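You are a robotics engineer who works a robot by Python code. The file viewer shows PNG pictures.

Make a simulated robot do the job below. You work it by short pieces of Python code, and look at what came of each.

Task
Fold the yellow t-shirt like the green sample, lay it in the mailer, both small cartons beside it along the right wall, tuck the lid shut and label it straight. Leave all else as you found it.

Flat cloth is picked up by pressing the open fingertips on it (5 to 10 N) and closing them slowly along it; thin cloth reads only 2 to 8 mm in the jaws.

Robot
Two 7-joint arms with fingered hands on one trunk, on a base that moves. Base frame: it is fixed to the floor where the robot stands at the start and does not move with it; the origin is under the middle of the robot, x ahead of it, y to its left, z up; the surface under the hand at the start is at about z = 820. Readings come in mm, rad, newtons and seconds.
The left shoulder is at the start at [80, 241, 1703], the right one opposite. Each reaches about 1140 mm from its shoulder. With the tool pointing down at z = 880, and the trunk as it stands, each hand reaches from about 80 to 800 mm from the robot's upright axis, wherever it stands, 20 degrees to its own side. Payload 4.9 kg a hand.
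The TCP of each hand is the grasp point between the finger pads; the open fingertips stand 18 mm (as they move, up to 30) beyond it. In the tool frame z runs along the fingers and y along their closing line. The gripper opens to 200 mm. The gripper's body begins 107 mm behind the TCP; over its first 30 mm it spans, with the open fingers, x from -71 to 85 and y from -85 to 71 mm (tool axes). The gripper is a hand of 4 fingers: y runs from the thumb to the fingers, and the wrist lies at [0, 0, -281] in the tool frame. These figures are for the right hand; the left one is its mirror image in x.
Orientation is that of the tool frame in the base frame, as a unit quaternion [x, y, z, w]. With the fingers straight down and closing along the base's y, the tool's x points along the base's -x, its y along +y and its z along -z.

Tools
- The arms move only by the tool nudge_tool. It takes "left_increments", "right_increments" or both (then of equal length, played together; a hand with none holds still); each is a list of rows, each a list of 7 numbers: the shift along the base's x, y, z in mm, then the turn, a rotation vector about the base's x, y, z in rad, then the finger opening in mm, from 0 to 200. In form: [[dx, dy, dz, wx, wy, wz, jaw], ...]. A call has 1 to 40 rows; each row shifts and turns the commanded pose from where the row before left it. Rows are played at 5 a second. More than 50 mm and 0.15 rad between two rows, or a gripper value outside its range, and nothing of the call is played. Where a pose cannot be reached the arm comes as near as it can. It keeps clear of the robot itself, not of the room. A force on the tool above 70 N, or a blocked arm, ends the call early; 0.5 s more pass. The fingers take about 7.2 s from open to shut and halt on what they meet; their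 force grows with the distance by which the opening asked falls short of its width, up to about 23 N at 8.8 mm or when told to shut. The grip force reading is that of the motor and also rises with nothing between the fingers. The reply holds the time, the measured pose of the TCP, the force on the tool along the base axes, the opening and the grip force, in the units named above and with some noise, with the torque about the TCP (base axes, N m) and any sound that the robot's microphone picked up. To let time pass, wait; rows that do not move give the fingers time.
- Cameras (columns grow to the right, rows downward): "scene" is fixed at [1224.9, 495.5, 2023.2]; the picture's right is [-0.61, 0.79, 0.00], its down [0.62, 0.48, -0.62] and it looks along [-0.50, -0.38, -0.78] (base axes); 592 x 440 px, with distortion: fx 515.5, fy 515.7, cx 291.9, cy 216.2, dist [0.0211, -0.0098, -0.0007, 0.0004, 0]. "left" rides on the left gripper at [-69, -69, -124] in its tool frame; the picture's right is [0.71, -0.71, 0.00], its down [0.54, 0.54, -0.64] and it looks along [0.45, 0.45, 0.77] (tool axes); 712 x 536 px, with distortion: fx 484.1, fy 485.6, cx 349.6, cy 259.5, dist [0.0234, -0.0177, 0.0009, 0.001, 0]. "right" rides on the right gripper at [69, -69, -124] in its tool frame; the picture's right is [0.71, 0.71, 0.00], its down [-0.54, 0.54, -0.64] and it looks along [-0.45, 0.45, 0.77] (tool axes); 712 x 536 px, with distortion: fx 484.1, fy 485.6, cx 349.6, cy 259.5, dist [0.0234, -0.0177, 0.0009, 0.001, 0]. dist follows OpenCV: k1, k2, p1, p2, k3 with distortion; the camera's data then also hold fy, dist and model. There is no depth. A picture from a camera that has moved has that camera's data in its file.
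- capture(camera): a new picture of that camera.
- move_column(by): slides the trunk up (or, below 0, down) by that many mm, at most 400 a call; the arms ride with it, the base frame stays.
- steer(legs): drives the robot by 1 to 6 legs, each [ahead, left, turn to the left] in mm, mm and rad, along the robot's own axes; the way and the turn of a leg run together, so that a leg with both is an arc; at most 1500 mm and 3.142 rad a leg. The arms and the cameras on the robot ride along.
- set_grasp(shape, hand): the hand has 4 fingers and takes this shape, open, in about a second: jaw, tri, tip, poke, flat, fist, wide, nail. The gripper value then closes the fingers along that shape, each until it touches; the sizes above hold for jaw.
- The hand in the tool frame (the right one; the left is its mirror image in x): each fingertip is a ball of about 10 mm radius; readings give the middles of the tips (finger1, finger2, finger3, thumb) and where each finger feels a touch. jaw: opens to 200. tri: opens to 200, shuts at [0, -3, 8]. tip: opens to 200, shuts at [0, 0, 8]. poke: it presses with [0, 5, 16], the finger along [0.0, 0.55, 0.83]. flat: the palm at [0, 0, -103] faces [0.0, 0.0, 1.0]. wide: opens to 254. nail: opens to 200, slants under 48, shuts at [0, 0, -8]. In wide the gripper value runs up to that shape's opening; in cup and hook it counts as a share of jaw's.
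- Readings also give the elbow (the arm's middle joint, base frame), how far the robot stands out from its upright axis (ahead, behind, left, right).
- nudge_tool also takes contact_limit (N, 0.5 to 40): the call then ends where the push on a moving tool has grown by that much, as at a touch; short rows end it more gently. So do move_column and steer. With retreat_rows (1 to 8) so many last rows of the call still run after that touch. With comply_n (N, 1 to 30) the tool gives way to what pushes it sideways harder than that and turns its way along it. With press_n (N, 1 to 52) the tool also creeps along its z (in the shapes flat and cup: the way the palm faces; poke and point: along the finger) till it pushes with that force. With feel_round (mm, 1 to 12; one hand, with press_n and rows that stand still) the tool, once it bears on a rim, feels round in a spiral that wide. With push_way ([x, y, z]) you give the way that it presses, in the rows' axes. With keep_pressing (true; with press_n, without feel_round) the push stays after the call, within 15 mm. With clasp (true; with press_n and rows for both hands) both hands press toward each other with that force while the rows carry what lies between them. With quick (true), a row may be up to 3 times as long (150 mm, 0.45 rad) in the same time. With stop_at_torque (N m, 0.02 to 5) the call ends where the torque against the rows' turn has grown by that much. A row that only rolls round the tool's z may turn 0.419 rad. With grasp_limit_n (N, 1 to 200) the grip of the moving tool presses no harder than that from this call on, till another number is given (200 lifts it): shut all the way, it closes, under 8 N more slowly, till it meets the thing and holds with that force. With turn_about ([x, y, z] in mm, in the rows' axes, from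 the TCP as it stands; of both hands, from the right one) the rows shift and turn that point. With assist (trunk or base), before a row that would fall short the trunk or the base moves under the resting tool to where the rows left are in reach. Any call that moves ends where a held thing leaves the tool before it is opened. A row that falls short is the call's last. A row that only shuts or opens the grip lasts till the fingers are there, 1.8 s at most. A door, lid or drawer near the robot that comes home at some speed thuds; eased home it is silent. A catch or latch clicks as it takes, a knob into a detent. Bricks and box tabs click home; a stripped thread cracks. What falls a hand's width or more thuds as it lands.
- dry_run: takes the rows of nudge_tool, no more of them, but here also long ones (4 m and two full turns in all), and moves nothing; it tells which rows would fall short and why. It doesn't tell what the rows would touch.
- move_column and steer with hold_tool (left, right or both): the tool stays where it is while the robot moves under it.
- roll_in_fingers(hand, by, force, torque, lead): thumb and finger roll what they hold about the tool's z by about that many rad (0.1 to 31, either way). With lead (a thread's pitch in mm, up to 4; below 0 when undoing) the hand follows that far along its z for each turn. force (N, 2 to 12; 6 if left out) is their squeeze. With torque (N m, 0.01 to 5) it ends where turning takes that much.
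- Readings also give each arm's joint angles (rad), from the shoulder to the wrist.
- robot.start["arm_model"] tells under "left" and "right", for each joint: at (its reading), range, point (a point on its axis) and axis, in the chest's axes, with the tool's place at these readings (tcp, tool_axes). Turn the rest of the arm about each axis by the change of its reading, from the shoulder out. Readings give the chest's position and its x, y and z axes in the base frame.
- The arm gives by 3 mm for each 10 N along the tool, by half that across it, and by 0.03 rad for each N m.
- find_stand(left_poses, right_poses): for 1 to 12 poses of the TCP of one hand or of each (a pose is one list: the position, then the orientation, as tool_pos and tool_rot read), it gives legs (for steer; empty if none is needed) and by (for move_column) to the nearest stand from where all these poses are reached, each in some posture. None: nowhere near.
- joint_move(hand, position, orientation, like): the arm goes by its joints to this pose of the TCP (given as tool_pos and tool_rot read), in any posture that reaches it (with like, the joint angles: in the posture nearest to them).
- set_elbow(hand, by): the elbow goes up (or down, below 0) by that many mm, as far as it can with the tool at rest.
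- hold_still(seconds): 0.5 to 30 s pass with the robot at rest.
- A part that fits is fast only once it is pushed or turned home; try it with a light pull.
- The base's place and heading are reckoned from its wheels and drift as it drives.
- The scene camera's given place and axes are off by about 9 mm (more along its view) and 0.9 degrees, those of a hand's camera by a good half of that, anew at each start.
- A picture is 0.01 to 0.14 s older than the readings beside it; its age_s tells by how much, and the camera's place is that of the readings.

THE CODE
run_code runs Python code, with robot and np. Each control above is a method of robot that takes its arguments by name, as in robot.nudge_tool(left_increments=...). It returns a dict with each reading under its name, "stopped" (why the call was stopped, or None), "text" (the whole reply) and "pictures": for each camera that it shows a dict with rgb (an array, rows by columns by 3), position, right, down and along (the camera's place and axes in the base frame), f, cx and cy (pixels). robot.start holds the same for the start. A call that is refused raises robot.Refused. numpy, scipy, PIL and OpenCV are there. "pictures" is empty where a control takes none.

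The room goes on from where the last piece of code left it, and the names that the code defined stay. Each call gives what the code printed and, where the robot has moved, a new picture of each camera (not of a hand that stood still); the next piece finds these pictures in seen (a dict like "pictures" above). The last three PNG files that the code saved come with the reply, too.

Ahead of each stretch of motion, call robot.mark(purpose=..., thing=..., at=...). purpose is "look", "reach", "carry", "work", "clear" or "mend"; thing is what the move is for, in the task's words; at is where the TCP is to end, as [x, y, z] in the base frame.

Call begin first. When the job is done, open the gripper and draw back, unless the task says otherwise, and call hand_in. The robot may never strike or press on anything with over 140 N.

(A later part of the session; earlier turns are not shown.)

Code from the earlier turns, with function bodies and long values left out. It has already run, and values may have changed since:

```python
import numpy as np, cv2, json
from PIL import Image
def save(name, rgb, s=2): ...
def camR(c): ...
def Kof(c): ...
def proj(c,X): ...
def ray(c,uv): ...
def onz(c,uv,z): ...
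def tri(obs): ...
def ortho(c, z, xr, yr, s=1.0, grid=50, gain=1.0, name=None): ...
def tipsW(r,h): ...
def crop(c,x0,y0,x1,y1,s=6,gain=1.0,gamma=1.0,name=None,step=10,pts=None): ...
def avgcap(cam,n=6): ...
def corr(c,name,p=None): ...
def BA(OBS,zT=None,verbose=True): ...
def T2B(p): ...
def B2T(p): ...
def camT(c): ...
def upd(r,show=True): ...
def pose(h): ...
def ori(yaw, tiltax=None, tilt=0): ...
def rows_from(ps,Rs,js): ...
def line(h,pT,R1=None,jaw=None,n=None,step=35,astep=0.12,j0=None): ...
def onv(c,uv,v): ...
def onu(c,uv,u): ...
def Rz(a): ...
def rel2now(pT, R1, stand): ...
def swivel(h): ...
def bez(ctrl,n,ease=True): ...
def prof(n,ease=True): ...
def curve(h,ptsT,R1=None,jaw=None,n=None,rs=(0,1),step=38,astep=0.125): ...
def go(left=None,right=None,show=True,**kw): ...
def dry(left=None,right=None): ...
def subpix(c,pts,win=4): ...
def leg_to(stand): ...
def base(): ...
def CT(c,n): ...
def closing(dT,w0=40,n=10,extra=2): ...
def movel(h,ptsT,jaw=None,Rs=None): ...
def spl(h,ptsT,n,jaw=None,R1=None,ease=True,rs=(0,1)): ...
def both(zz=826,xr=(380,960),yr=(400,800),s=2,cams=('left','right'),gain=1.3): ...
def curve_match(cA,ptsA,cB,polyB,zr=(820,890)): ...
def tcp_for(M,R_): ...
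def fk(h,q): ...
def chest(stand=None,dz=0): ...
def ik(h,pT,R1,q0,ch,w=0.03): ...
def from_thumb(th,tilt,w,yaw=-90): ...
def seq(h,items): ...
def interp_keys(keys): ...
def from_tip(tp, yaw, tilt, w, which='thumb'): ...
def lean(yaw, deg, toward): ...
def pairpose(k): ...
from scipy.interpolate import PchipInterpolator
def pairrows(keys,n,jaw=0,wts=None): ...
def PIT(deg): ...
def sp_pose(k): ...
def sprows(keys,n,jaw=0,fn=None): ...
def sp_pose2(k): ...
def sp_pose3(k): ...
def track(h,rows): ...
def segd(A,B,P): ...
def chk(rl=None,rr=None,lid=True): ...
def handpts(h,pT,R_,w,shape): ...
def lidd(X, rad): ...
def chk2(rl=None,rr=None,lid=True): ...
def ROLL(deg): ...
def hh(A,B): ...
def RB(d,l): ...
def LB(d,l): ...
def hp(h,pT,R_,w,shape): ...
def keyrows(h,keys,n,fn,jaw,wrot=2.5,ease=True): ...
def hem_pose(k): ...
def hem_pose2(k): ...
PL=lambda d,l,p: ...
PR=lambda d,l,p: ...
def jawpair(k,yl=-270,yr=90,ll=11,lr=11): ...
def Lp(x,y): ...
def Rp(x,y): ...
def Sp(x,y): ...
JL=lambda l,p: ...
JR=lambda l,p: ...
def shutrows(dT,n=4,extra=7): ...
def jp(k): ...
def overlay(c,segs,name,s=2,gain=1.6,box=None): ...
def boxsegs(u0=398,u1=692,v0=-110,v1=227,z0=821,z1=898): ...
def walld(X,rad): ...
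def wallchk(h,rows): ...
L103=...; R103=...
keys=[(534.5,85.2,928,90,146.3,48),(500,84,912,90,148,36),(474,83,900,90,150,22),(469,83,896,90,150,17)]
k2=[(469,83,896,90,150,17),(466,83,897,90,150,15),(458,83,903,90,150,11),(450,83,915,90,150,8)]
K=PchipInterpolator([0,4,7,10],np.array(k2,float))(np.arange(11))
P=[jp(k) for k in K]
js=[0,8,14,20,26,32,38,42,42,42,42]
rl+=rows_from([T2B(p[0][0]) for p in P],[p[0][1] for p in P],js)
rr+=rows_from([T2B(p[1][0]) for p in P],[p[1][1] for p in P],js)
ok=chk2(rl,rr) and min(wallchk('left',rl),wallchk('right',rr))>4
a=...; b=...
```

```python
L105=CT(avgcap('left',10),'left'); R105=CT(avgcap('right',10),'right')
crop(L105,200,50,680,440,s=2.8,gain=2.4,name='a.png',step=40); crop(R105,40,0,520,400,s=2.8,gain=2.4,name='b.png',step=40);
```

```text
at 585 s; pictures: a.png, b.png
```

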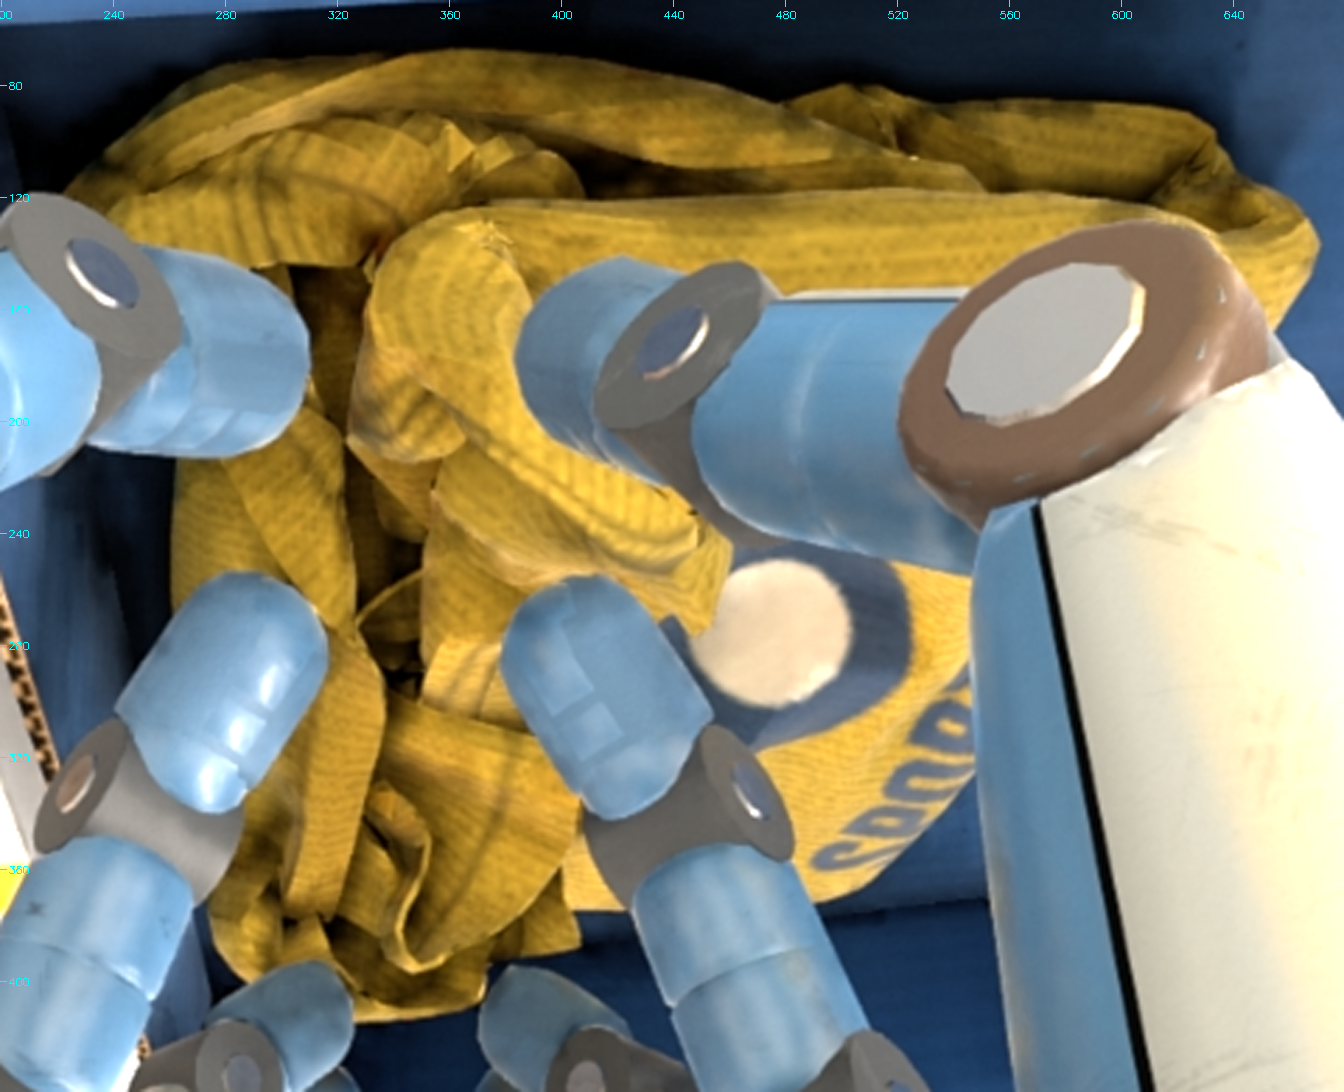

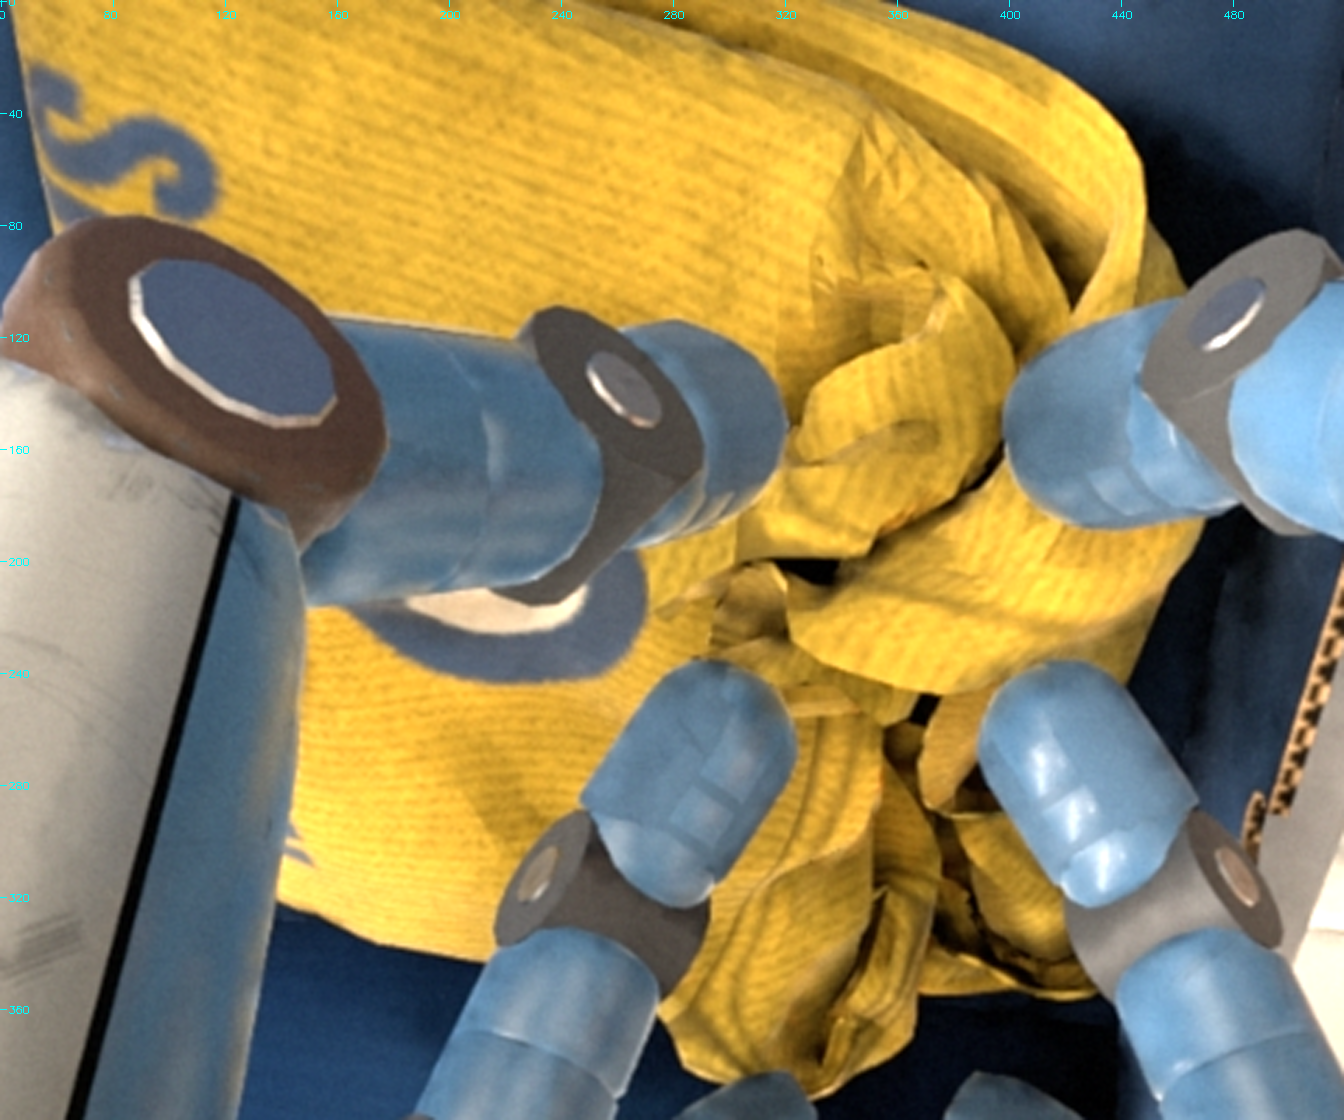

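```python
pl=B2T(pose('left')[0]); pr=B2T(pose('right')[0])
rl=keyrows('left',[(*pl,5,8),(485,150,928,5,9),(540,139,915,5,11),(554,137,880,5,12),(554,137,862,5,12)],12,JL,42)
rr=keyrows('right',[(*pr,5,8),(480,6,928,5,9),(530,4,915,5,11),(544,3,880,5,12),(544,3,862,5,12)],12,JR,42)
ok=chk2(rl,rr) and min(wallchk('left',rl),wallchk('right',rr))>4
if ok:
    robot.mark(purpose='mend',thing='folded yellow t-shirt (slide it back in the mailer)',at=list(map(float,T2B((620,78,848)))))
    go(rl,rr)
    S106=CT(avgcap('scene',6),'scene'); L106=CT(avgcap('left',6),'left'); R106=CT(avgcap('right',6),'right')
    save('a.png',np.clip(L106['rgb']*2.3,0,255),1.6); save('b.png',np.clip(R106['rgb']*2.3,0,255),1.6)
```

```text
left n 12 elbow v 496 545 end [ 438.  496. 1374.] lid 178 err 0.0 step 16 0.009
right n 12 elbow v -388 -360 end [ 429. -360. 1368.] lid 187 err 0.0 step 15 0.01
hand-hand 23 at 11 hand-lid {'left': 87, 'right': 97} lowest {'left': 835, 'right': 835}
left wall gap 18 at 10 end 18
right wall gap 19 at 0 end 41
t 588.0 stopped None
["left joints allow a turn about the tool's z of: [2.618, -4.887]", "right joints allow a turn about the tool's z of: [4.887, -2.618]", 'stops so far: 2']
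left T [553.7 136.3 862.9] F [-1.9  0.9  0.2] w 41.6 gf 0.0 elb [ 435.1  498.1 1373. ]
right T [543.5   3.4 861.9] F [-2.  -0.5 -1.2] w 42.1 gf 0.0 elb [ 426.5 -362.2 1368. ]
at 588 s; pictures: scene, right, left, a.png, b.png
```

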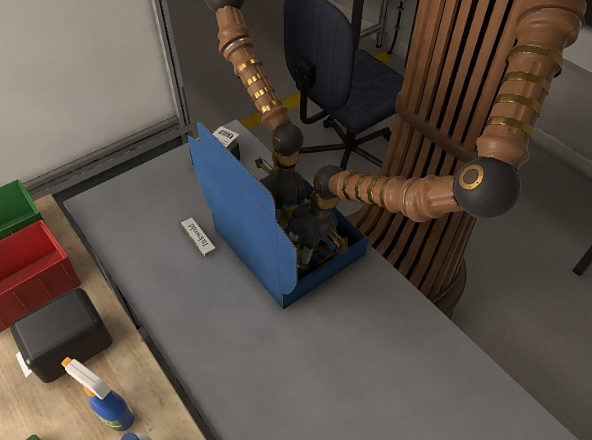

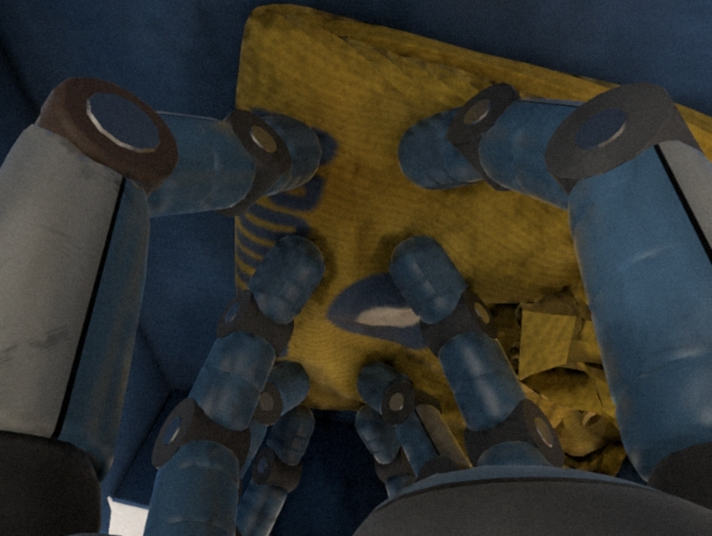

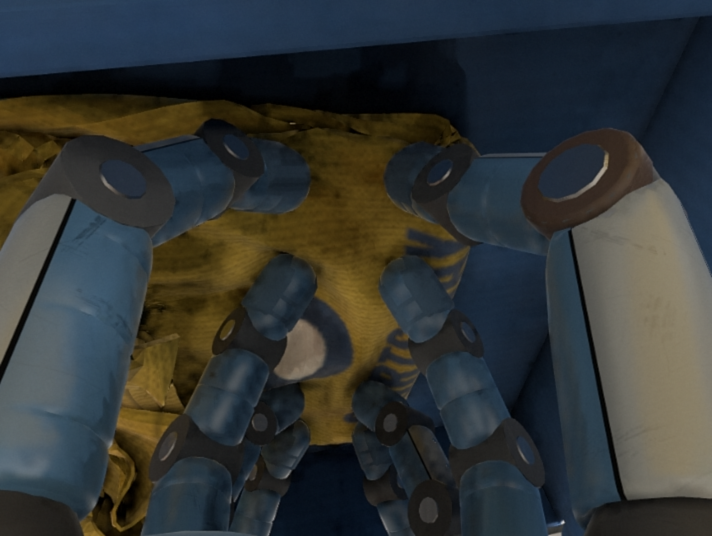

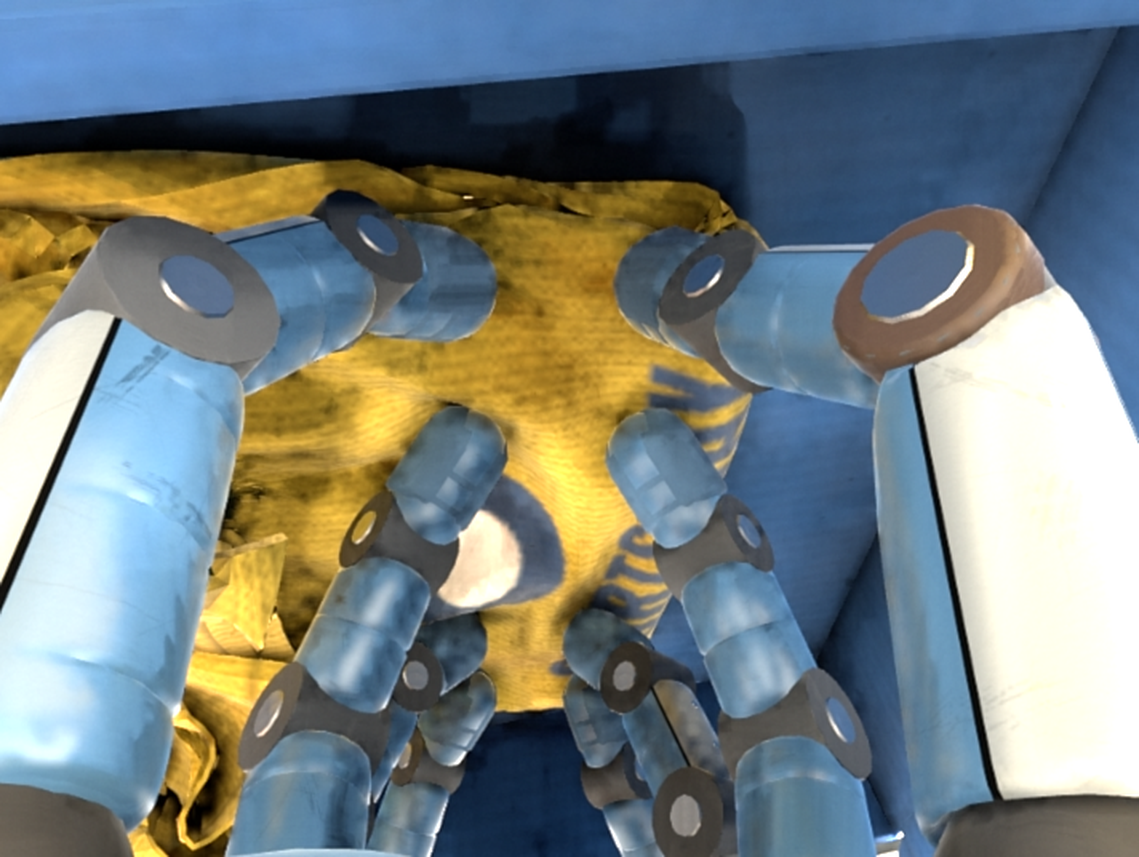

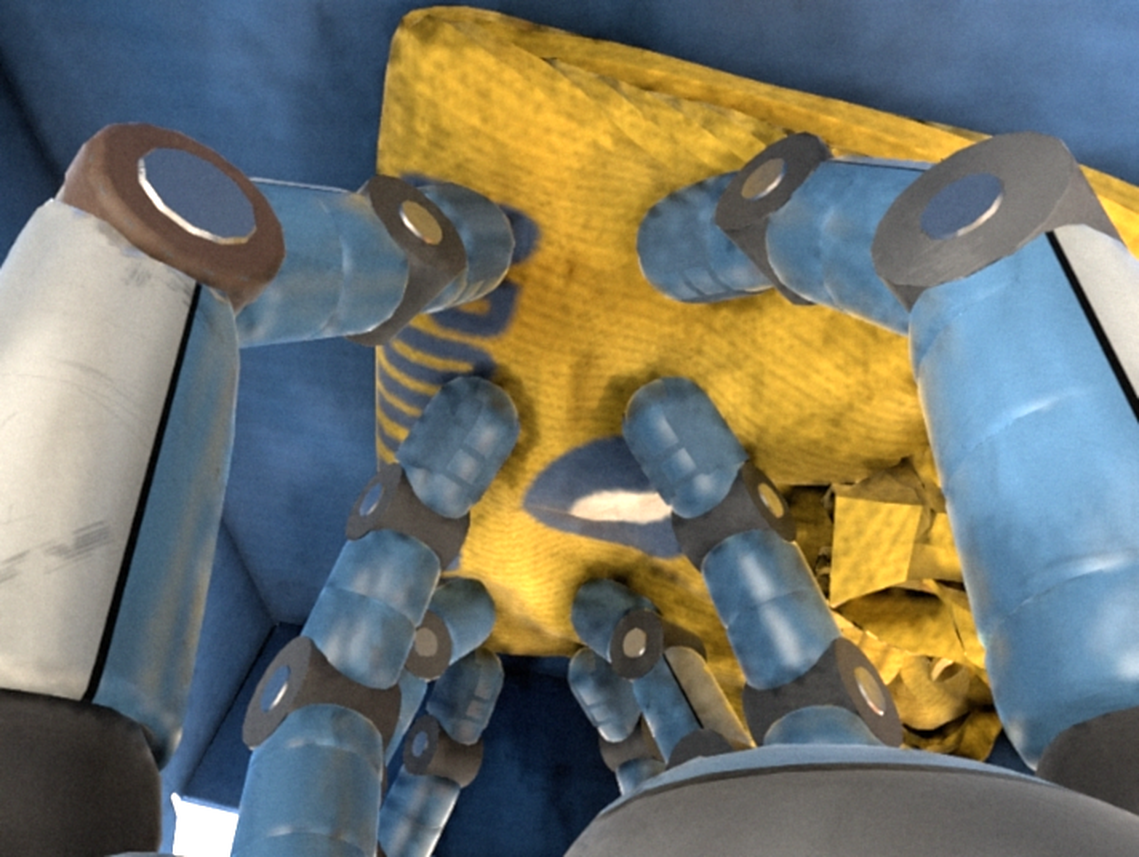

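```python
def drag(dT,n,w):
    q=np.diff(prof(n)); d=T2B(dT)
    return [[float(d[0]*k),float(d[1]*k),0,0,0,0,w] for k in q]
rl=[[0,0,-5,0,0,0,42],[0,0,-3,0,0,0,42]]+[[0,0,0,0,0,0,42]]*4+drag((60,8,0),11,42)
rr=[[0,0,-5,0,0,0,42],[0,0,-3,0,0,0,42]]+[[0,0,0,0,0,0,42]]*4+drag((74,9,0),11,42)
ok=chk2(rl,rr) and min(wallchk('left',rl),wallchk('right',rr))>4
if ok:
    go(rl,rr,press_n=4)
    S107=CT(avgcap('scene',6),'scene'); L107=CT(avgcap('left',6),'left'); R107=CT(avgcap('right',6),'right')
    overlay(S107,boxsegs(),'c.png',s=5,gain=1.8,box=(180,110,400,320))
    overlay(L107,boxsegs(402,686,-100,217,823),'a.png',s=2,gain=2.3); overlay(R107,boxsegs(402,686,-100,217,823),'b.png',s=2,gain=2.3)
```

```text
left n 17 elbow v 480 495 end [ 452.  480. 1382.] lid 118 err 0.0 step 6 0.0
right n 17 elbow v -358 -326 end [ 452. -326. 1376.] lid 113 err 0.0 step 8 0.0
hand-hand 20 at 16 hand-lid {'left': 27, 'right': 23} lowest {'left': 828, 'right': 827}
left wall gap 11 at 15 end 11
right wall gap 19 at 16 end 19
t 592.1 stopped None
["left joints allow a turn about the tool's z of: [2.618, -4.887]", "right joints allow a turn about the tool's z of: [4.887, -2.443]", 'stops so far: 2']
left T [612.7 144.7 858.7] F [-3.   1.   1.6] w 42.1 gf 0.1 elb [ 448.6  485.  1384. ]
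right T [617.1  11.8 857.4] F [-2.9  0.1  0. ] w 41.9 gf 0.0 elb [ 449.6 -330.7 1378. ]
at 592 s; pictures: scene, right, left, c.png, a.png, b.png
```

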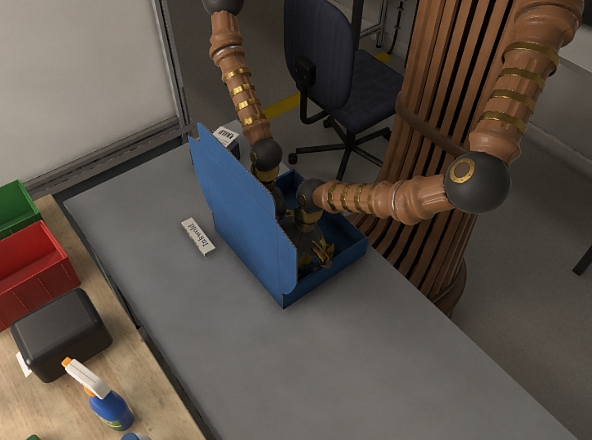

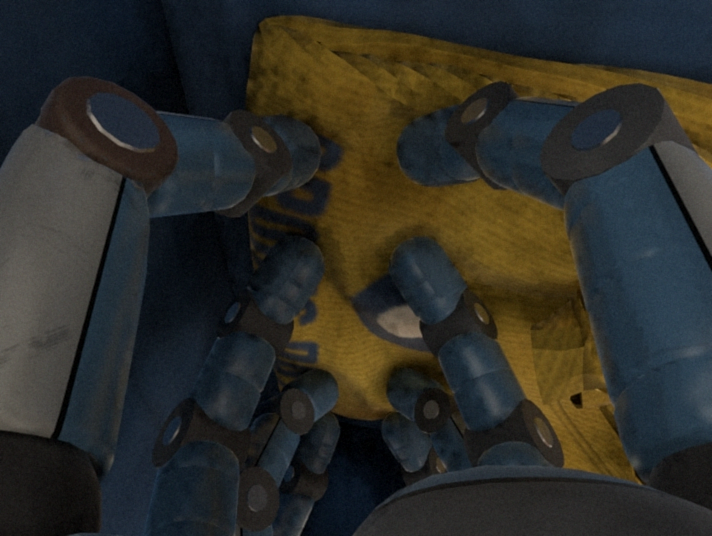

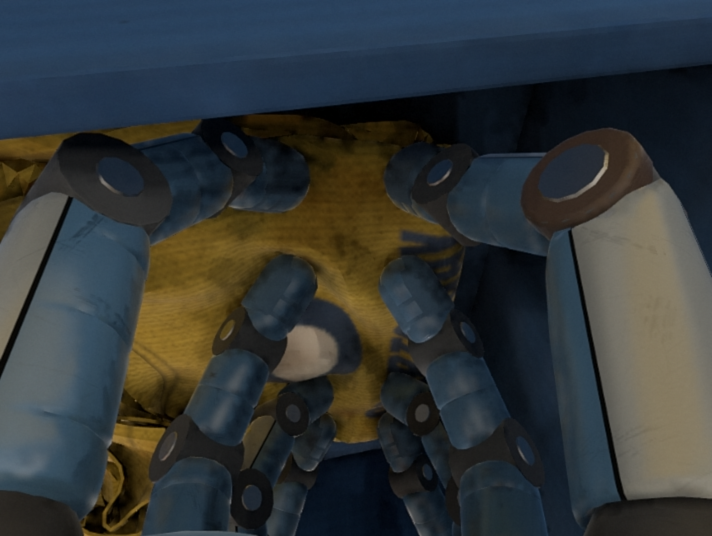

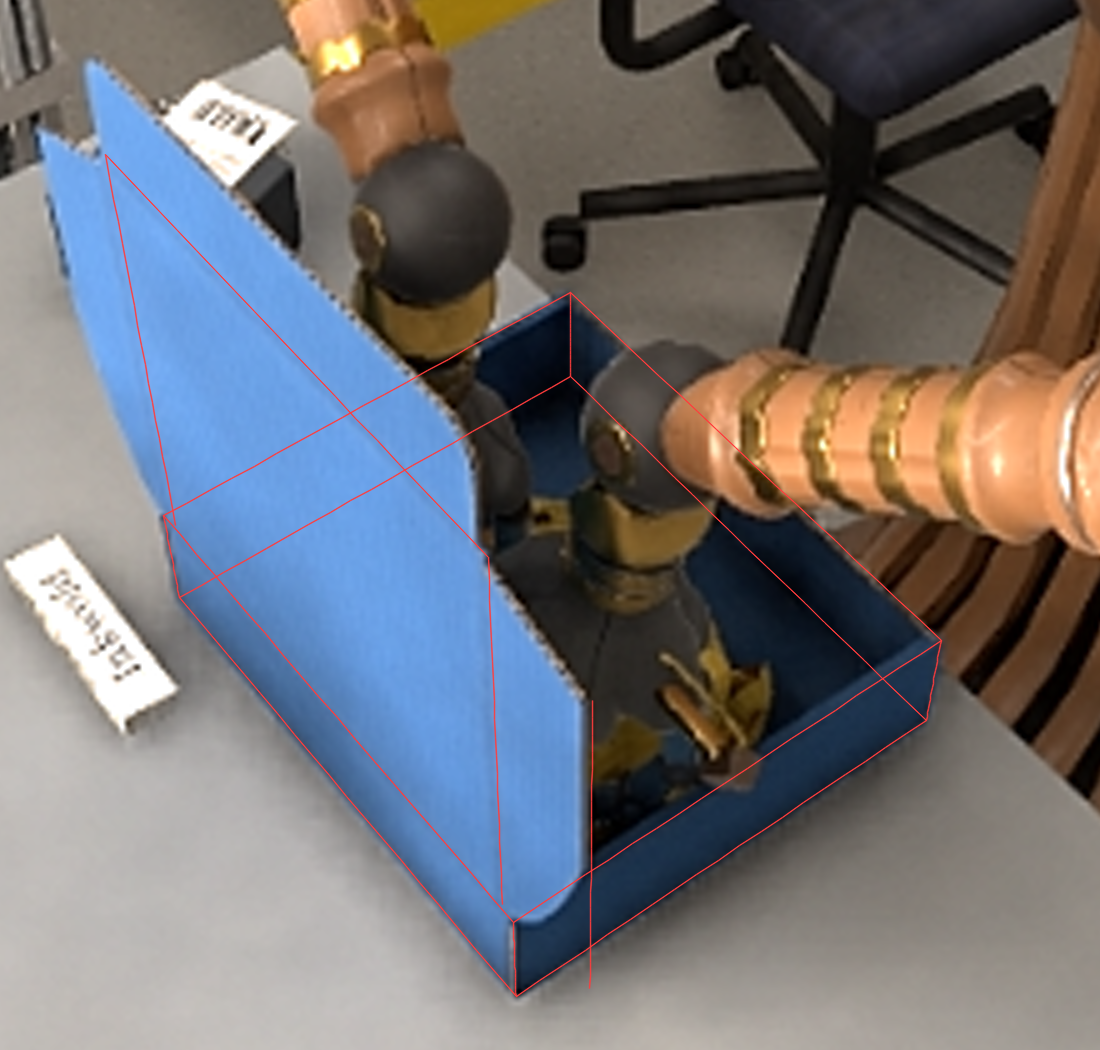

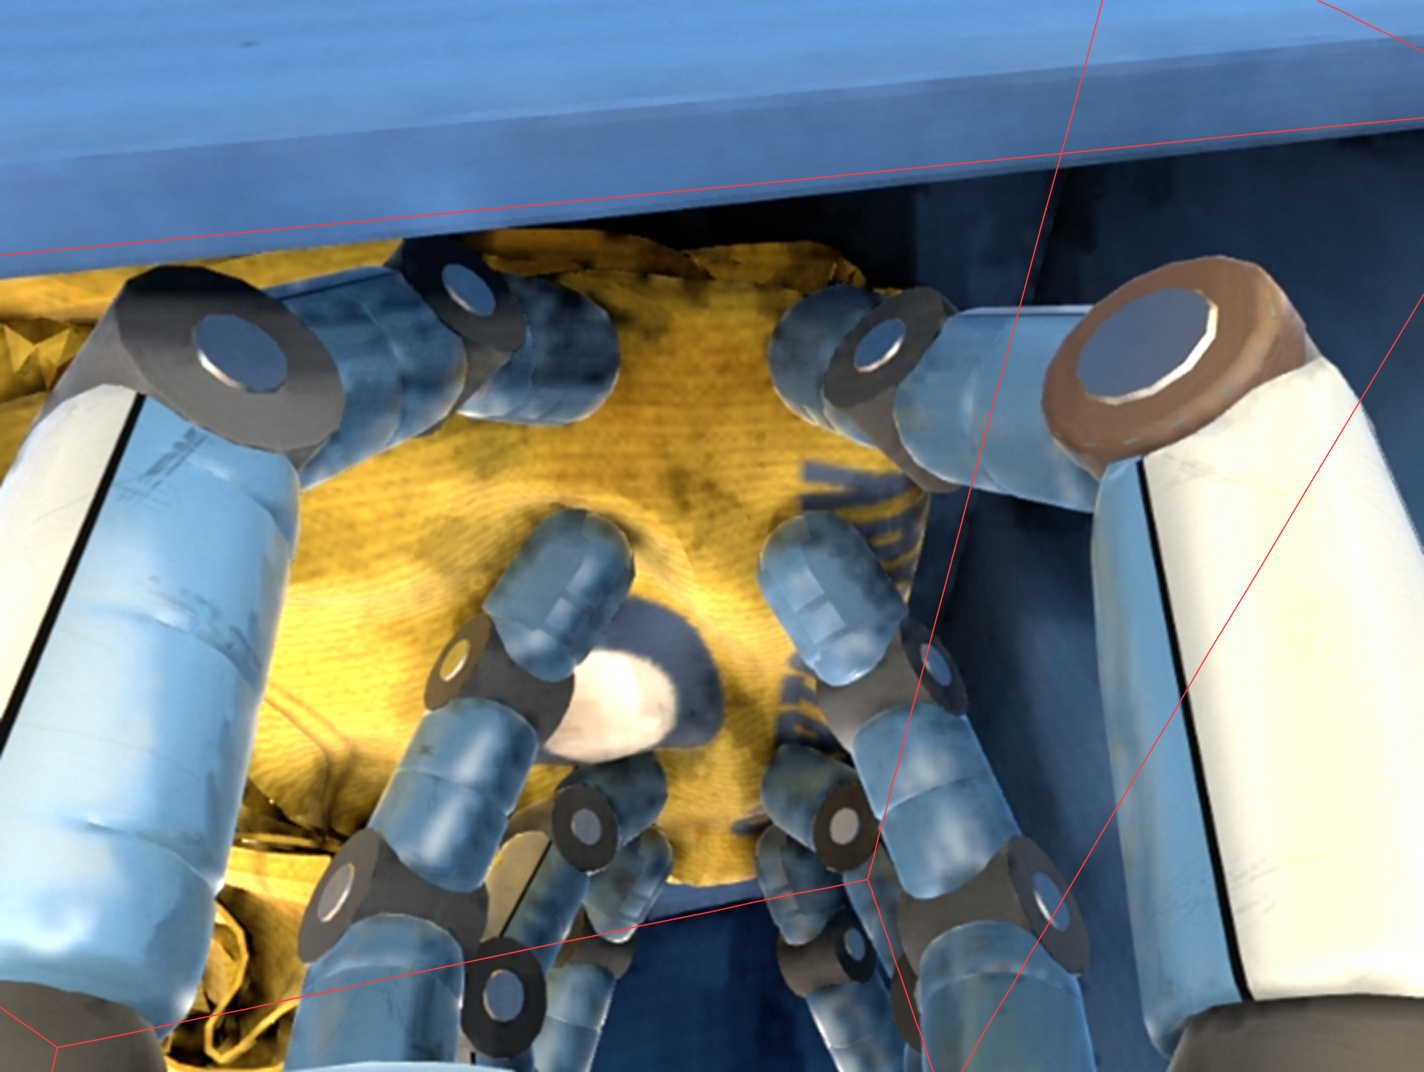

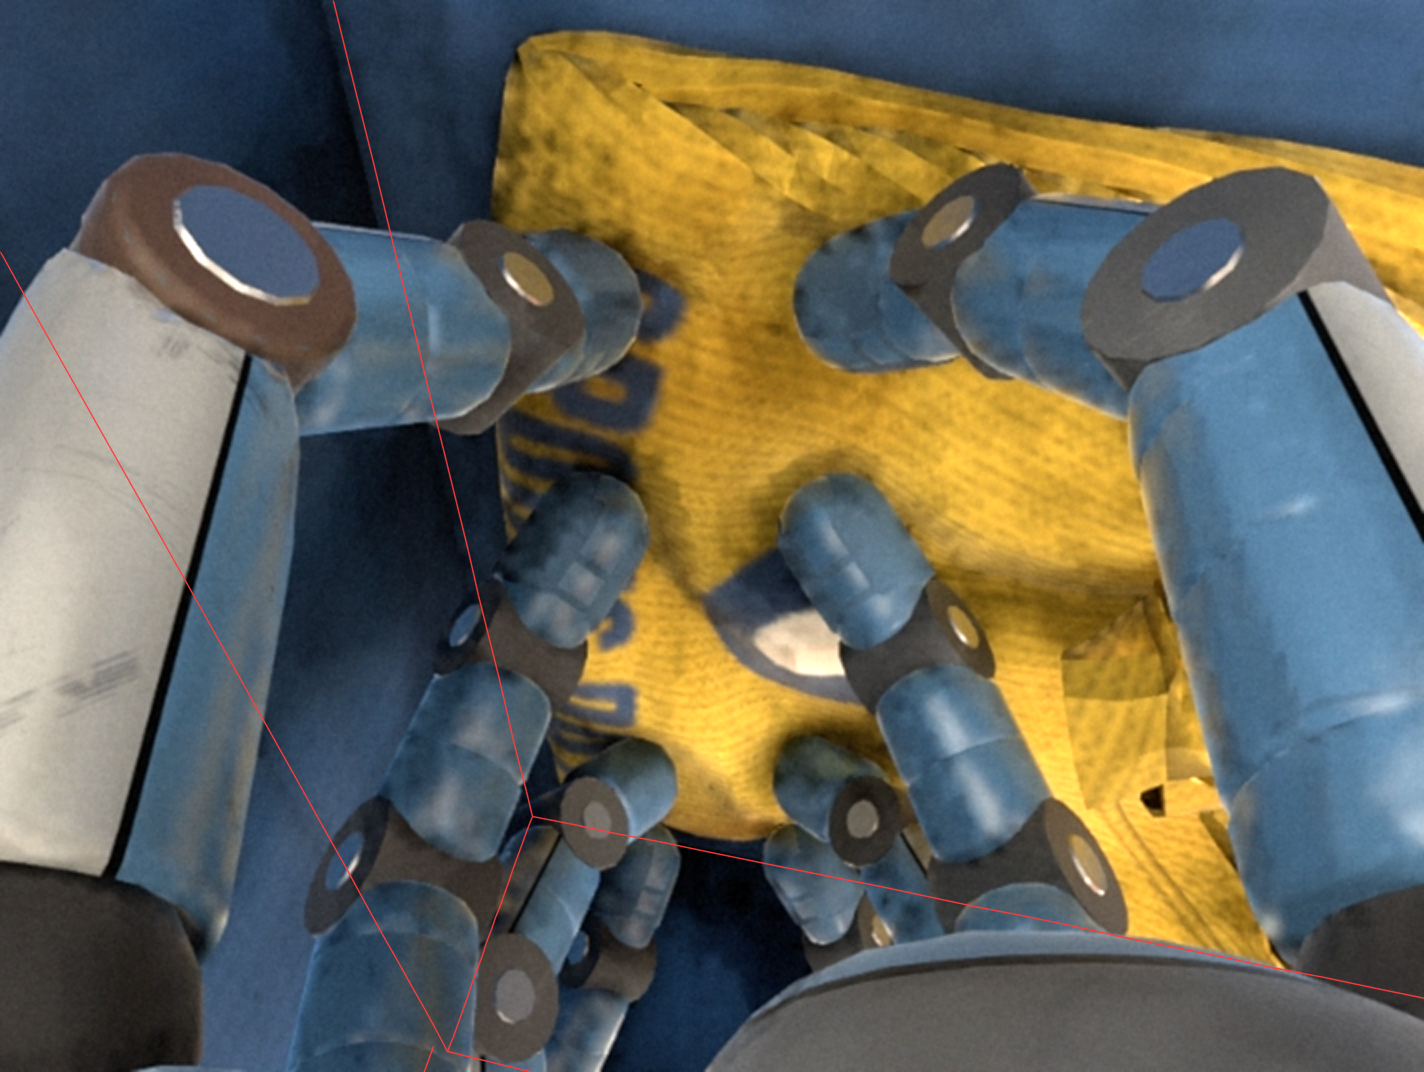

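```python
pr=B2T(pose('right')[0])
rr=keyrows('right',[(*pr,5,12),(612,10,880,5,11),(580,4,905,5,8),(548,2,910,5,4)],9,JR,[42,46,51,56,60,60,60,60,60])
ok=chk2(None,rr) and wallchk('right',rr)>4
if ok:
    robot.mark(purpose='mend',thing='folded yellow t-shirt (stroke its collar end flat)',at=list(map(float,T2B((470,20,866)))))
    go(None,rr)
    S108=CT(avgcap('scene',6),'scene'); L108=CT(avgcap('left',6),'left'); R108=CT(avgcap('right',8),'right')
    crop(S108,270,170,380,300,s=8,gain=2.2,name='c.png',step=20)
    save('b.png',np.clip(R108['rgb']*2.3,0,255),2)
    a=ortho(L108,845,(390,700),(-60,220),s=2.6,grid=20,gain=2.2); b=ortho(R108,845,(390,700),(-60,220),s=2.6,grid=20,gain=2.2)
    Image.fromarray(np.hstack([a,b])).save('o.png')
```

```text
right n 9 elbow v -366 -332 end [ 451. -366. 1408.] lid 117 err 0.0 step 14 0.025
hand-hand 22 at 0 hand-lid {'left': 29, 'right': 24} lowest {'left': 832, 'right': 837}
right wall gap 22 at 0 end 53
t 595.1 stopped None
["right joints allow a turn about the tool's z of: [6.109, -2.443]", 'stops so far: 2']
left T [612.6 144.7 858.7] F [-3.1  0.9  1.6] w 41.6 gf 0.0 elb [ 448.6  485.  1384. ]
right T [548.2   1.6 909.5] F [-1.5  1.7 -1.6] w 59.8 gf 0.0 elb [ 446.8 -369.5 1406. ]
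at 595 s; pictures: scene, right, c.png, b.png, o.png
```

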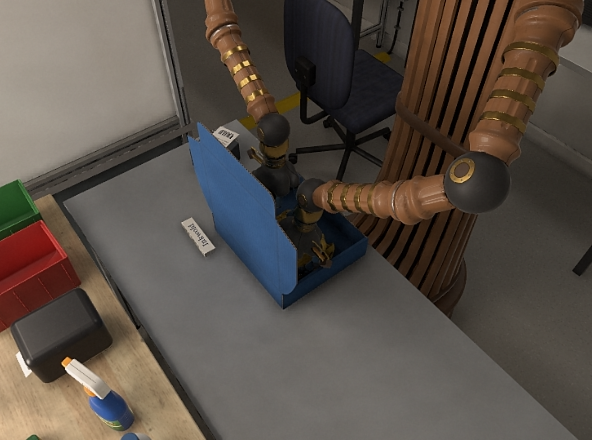

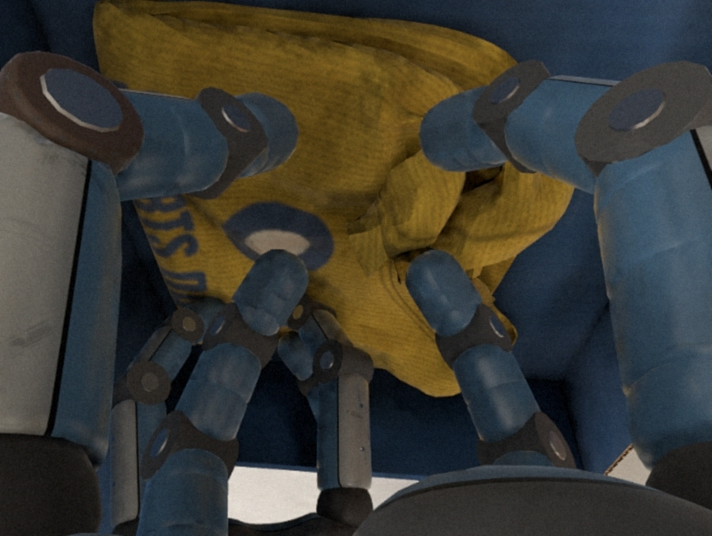

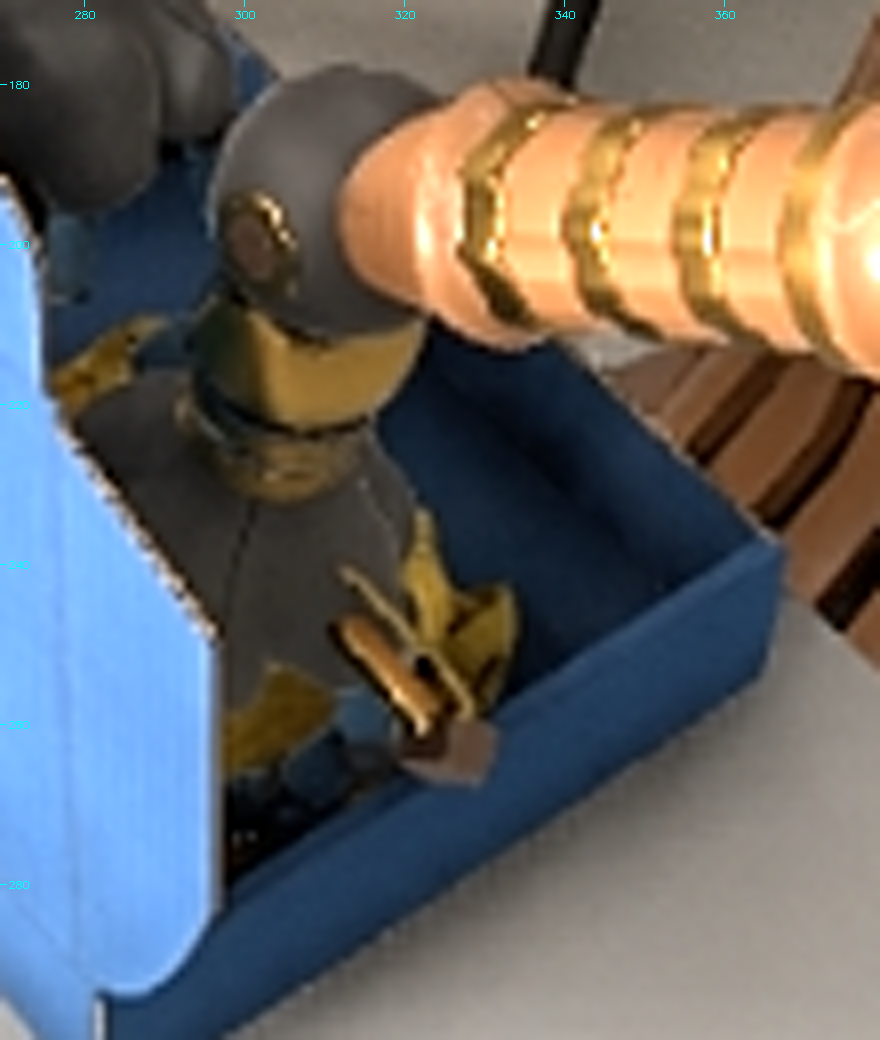

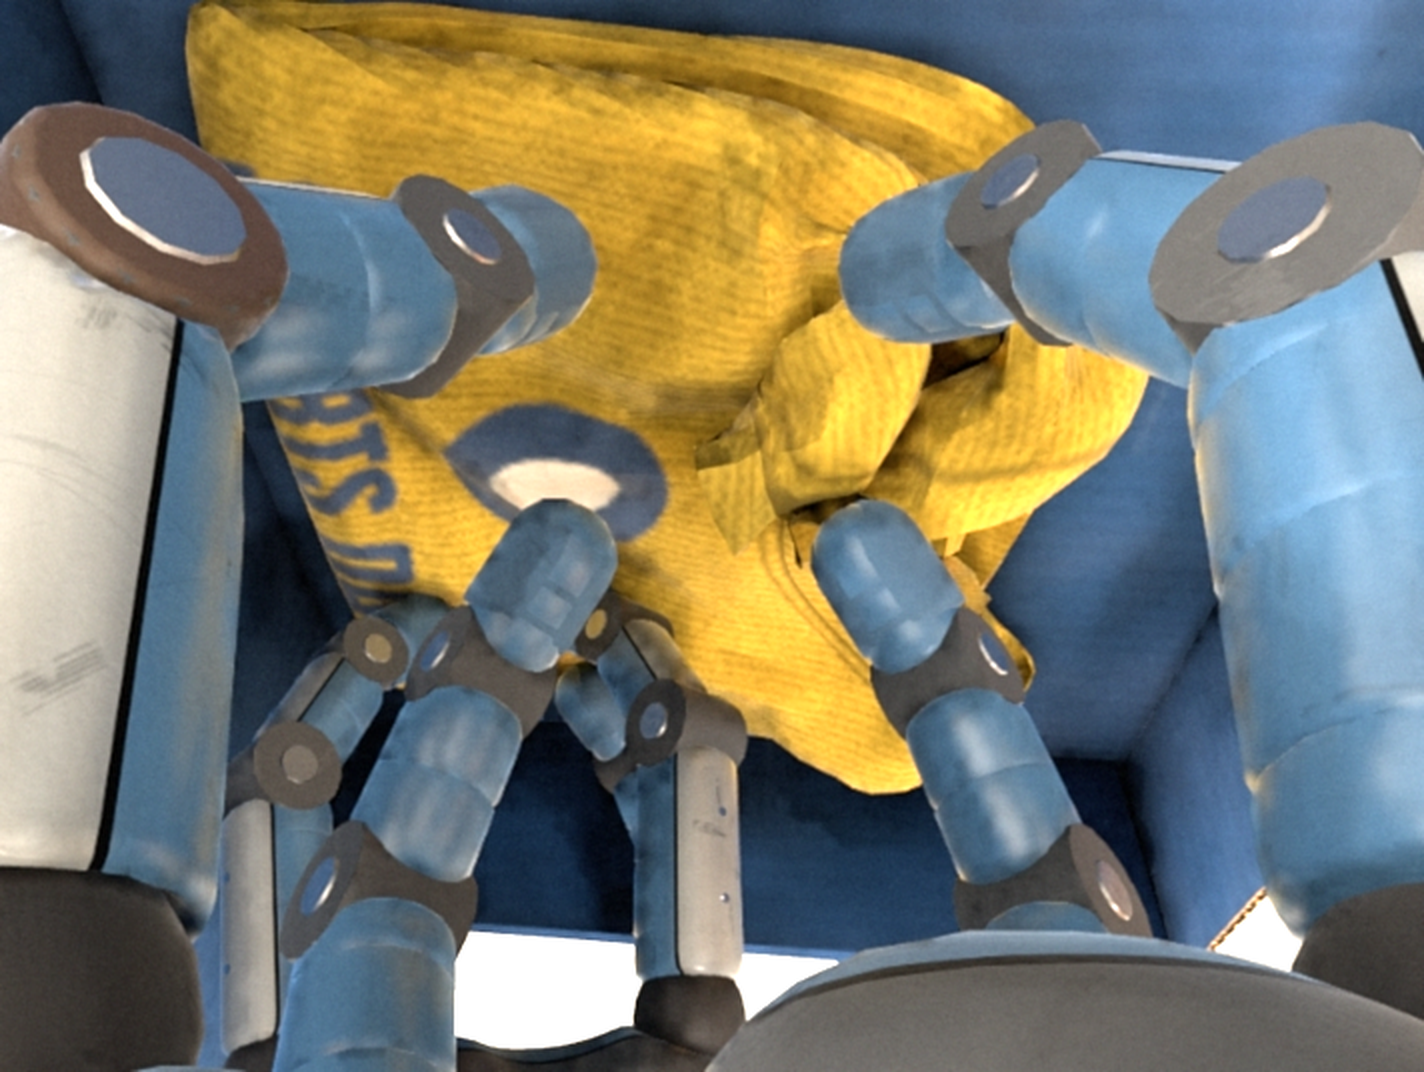

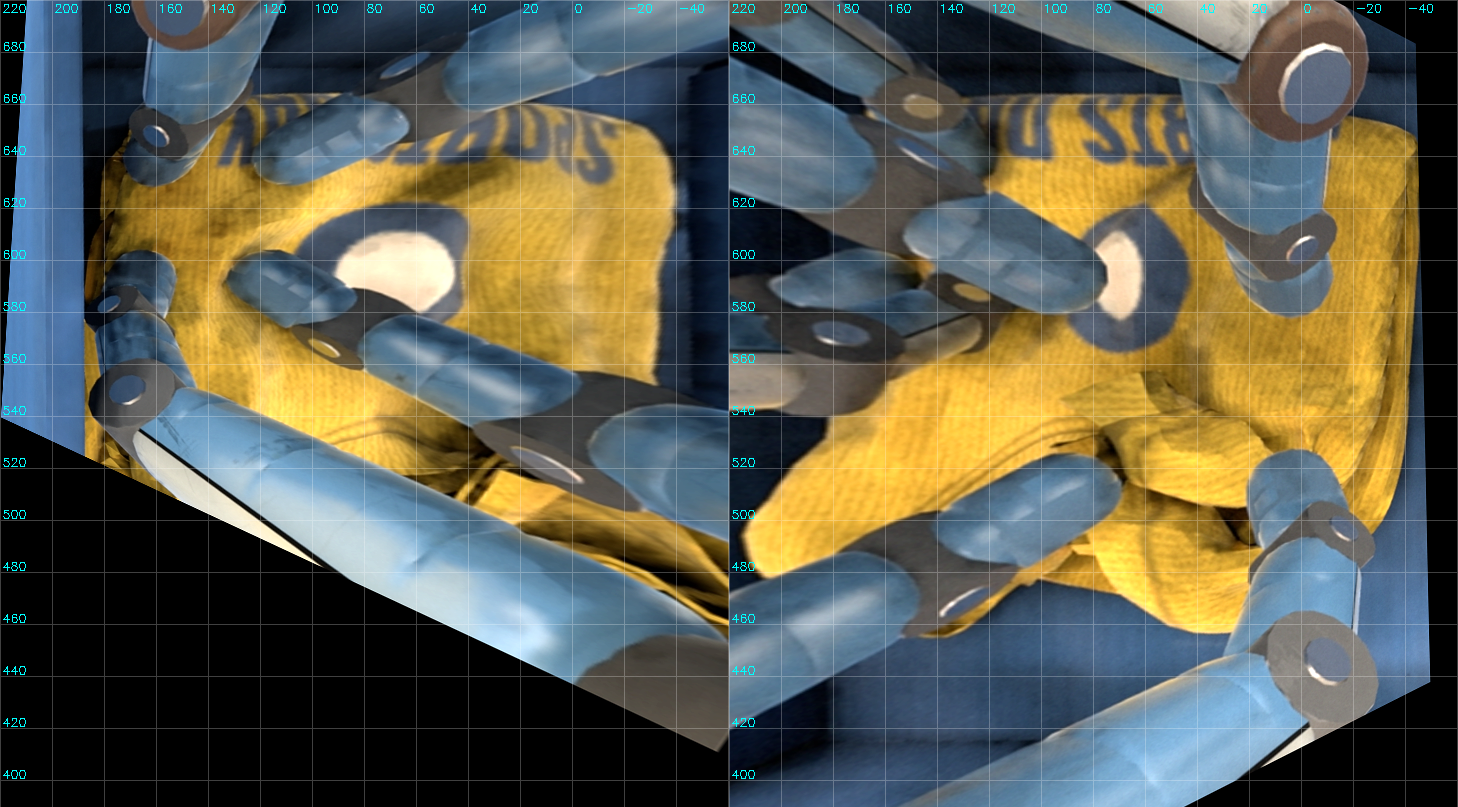

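```python
print(tri([(R107,(1063/2,657/2)),(R108,(697/2,467/2))]),tri([(R107,(1085/2,808/2)),(R108,(737/2,552/2))]))
print('print ring near end',tri([(L108,(300,400)),(R108,(250,400))])[0] if 0 else '')
print('fold right corner',tri([(R107,(520/2,50/2)),(R108,(190/2,10/2))]))
print('ring tip',tri([(R107,(705/2,600/2)),(R108,(444/2,450/2))]))
pr=B2T(pose('right')[0])
keys=[(*pr,5,4),(578,18,898,5,2),(590,24,872,5,0),(575,24,866,5,-2),(520,10,864,5,-8),(478,-2,862,5,-13),(458,-8,864,5,-16)]
js=[54,48,42]+[42]*19
rr=keyrows('right',keys,22,JR,js); rl=[[0,0,-3,0,0,0,42]]*2+[[0,0,0,0,0,0,42]]*20
print(chk2(rl,rr),wallchk('right',rr),wallchk('left',rl))
```

```text
(array([555. ,  48.1, 857.2]), [1.7, 1.7]) (array([546.3,  62.4, 874.2]), [1.8, 1.8])
print ring near end 
fold right corner (array([647.8, -43.8, 844.8]), [1.0, 1.0])
ring tip (array([620.9,  58.8, 846.5]), [0.3, 0.3])
left n 22 elbow v 480 482 end [ 450.  480. 1379.] lid 120 err 0.0 step 3 0.0
right n 22 elbow v -364 -317 end [ 435. -356. 1372.] lid 102 err 0.0 step 12 0.023
hand-hand 10 at 8 hand-lid {'left': 29, 'right': 33} lowest {'left': 826, 'right': 835}
right wall gap 13 at 21 end 13
left wall gap 11 at 0 end 11
True 13 11
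at 595 s; pictures: scene
```

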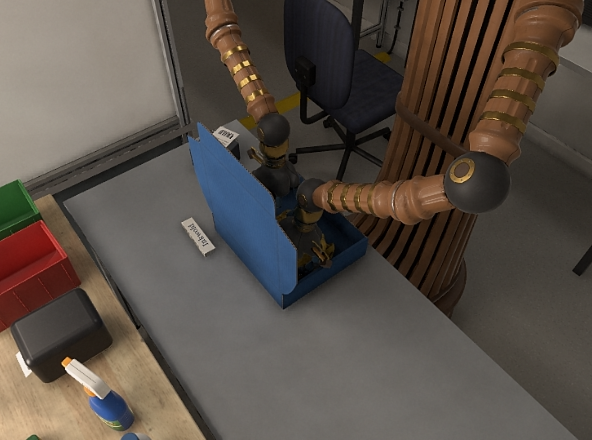

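```python
keys=[(*pr,5,4),(578,18,898,5,2),(590,24,872,5,0),(575,27,865,5,-2),(525,22,863,5,-8),(480,6,861,5,-13),(458,-2,863,5,-16)]
rr=keyrows('right',keys,22,JR,js); rl=[[0,0,-3,0,0,0,42]]*2+[[0,0,0,0,0,0,42]]*20
ok=chk2(rl,rr) and wallchk('right',rr)>4
if ok:
    go(rl,rr)
    S109=CT(avgcap('scene',6),'scene'); L109=CT(avgcap('left',6),'left'); R109=CT(avgcap('right',8),'right')
    save('b.png',np.clip(R109['rgb']*2.2,0,255),2); save('a.png',np.clip(L109['rgb']*2.2,0,255),2)
```

```text
left n 22 elbow v 480 482 end [ 450.  480. 1379.] lid 120 err 0.0 step 3 0.0
right n 22 elbow v -364 -315 end [ 436. -351. 1370.] lid 101 err 0.0 step 12 0.021
hand-hand 6 at 8 hand-lid {'left': 29, 'right': 32} lowest {'left': 826, 'right': 834}
at 595 s; pictures: scene
```

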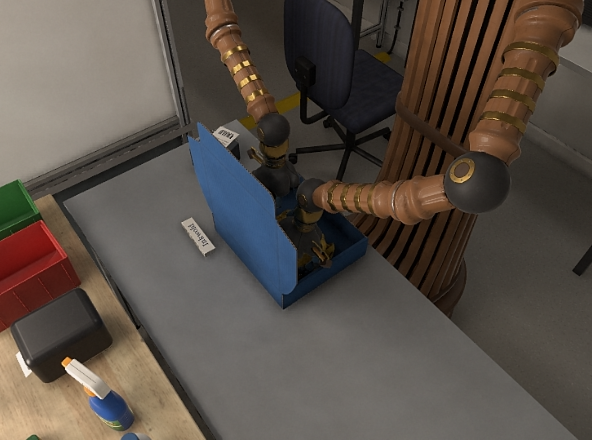

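```python
keys=[(*pr,5,4),(578,18,898,7,2),(590,23,872,8,0),(575,26,864,8,-2),(525,22,862,6,-8),(480,6,861,5,-13),(458,-2,863,5,-16)]
rr=keyrows('right',keys,22,JR,js)
ok=chk2(rl,rr) and wallchk('right',rr)>4
if ok:
    go(rl,rr)
    S109=CT(avgcap('scene',6),'scene'); L109=CT(avgcap('left',6),'left'); R109=CT(avgcap('right',8),'right')
    save('b.png',np.clip(R109['rgb']*2.2,0,255),2); save('a.png',np.clip(L109['rgb']*2.2,0,255),2)
```

```text
left n 22 elbow v 480 482 end [ 450.  480. 1379.] lid 120 err 0.0 step 3 0.0
right n 22 elbow v -365 -327 end [ 438. -350. 1372.] lid 101 err 0.0 step 12 0.023
hand-hand 14 at 9 hand-lid {'left': 29, 'right': 32} lowest {'left': 826, 'right': 834}
right wall gap 13 at 21 end 13
t 600.0 stopped None
["left joints allow a turn about the tool's z of: [2.618, -4.887]", "right joints allow a turn about the tool's z of: [5.934, -1.92]", 'stops so far: 2']
left T [612.6 144.7 855. ] F [-4.1 -0.2  6.6] w 42.1 gf 0.2 elb [ 448.1  482.8 1382. ]
right T [458.   -1.3 862.7] F [ 0.6  2.9 -2.3] w 41.6 gf 0.0 elb [ 438.2 -351.  1376. ]
at 600 s; pictures: scene, right, left, b.png, a.png
```

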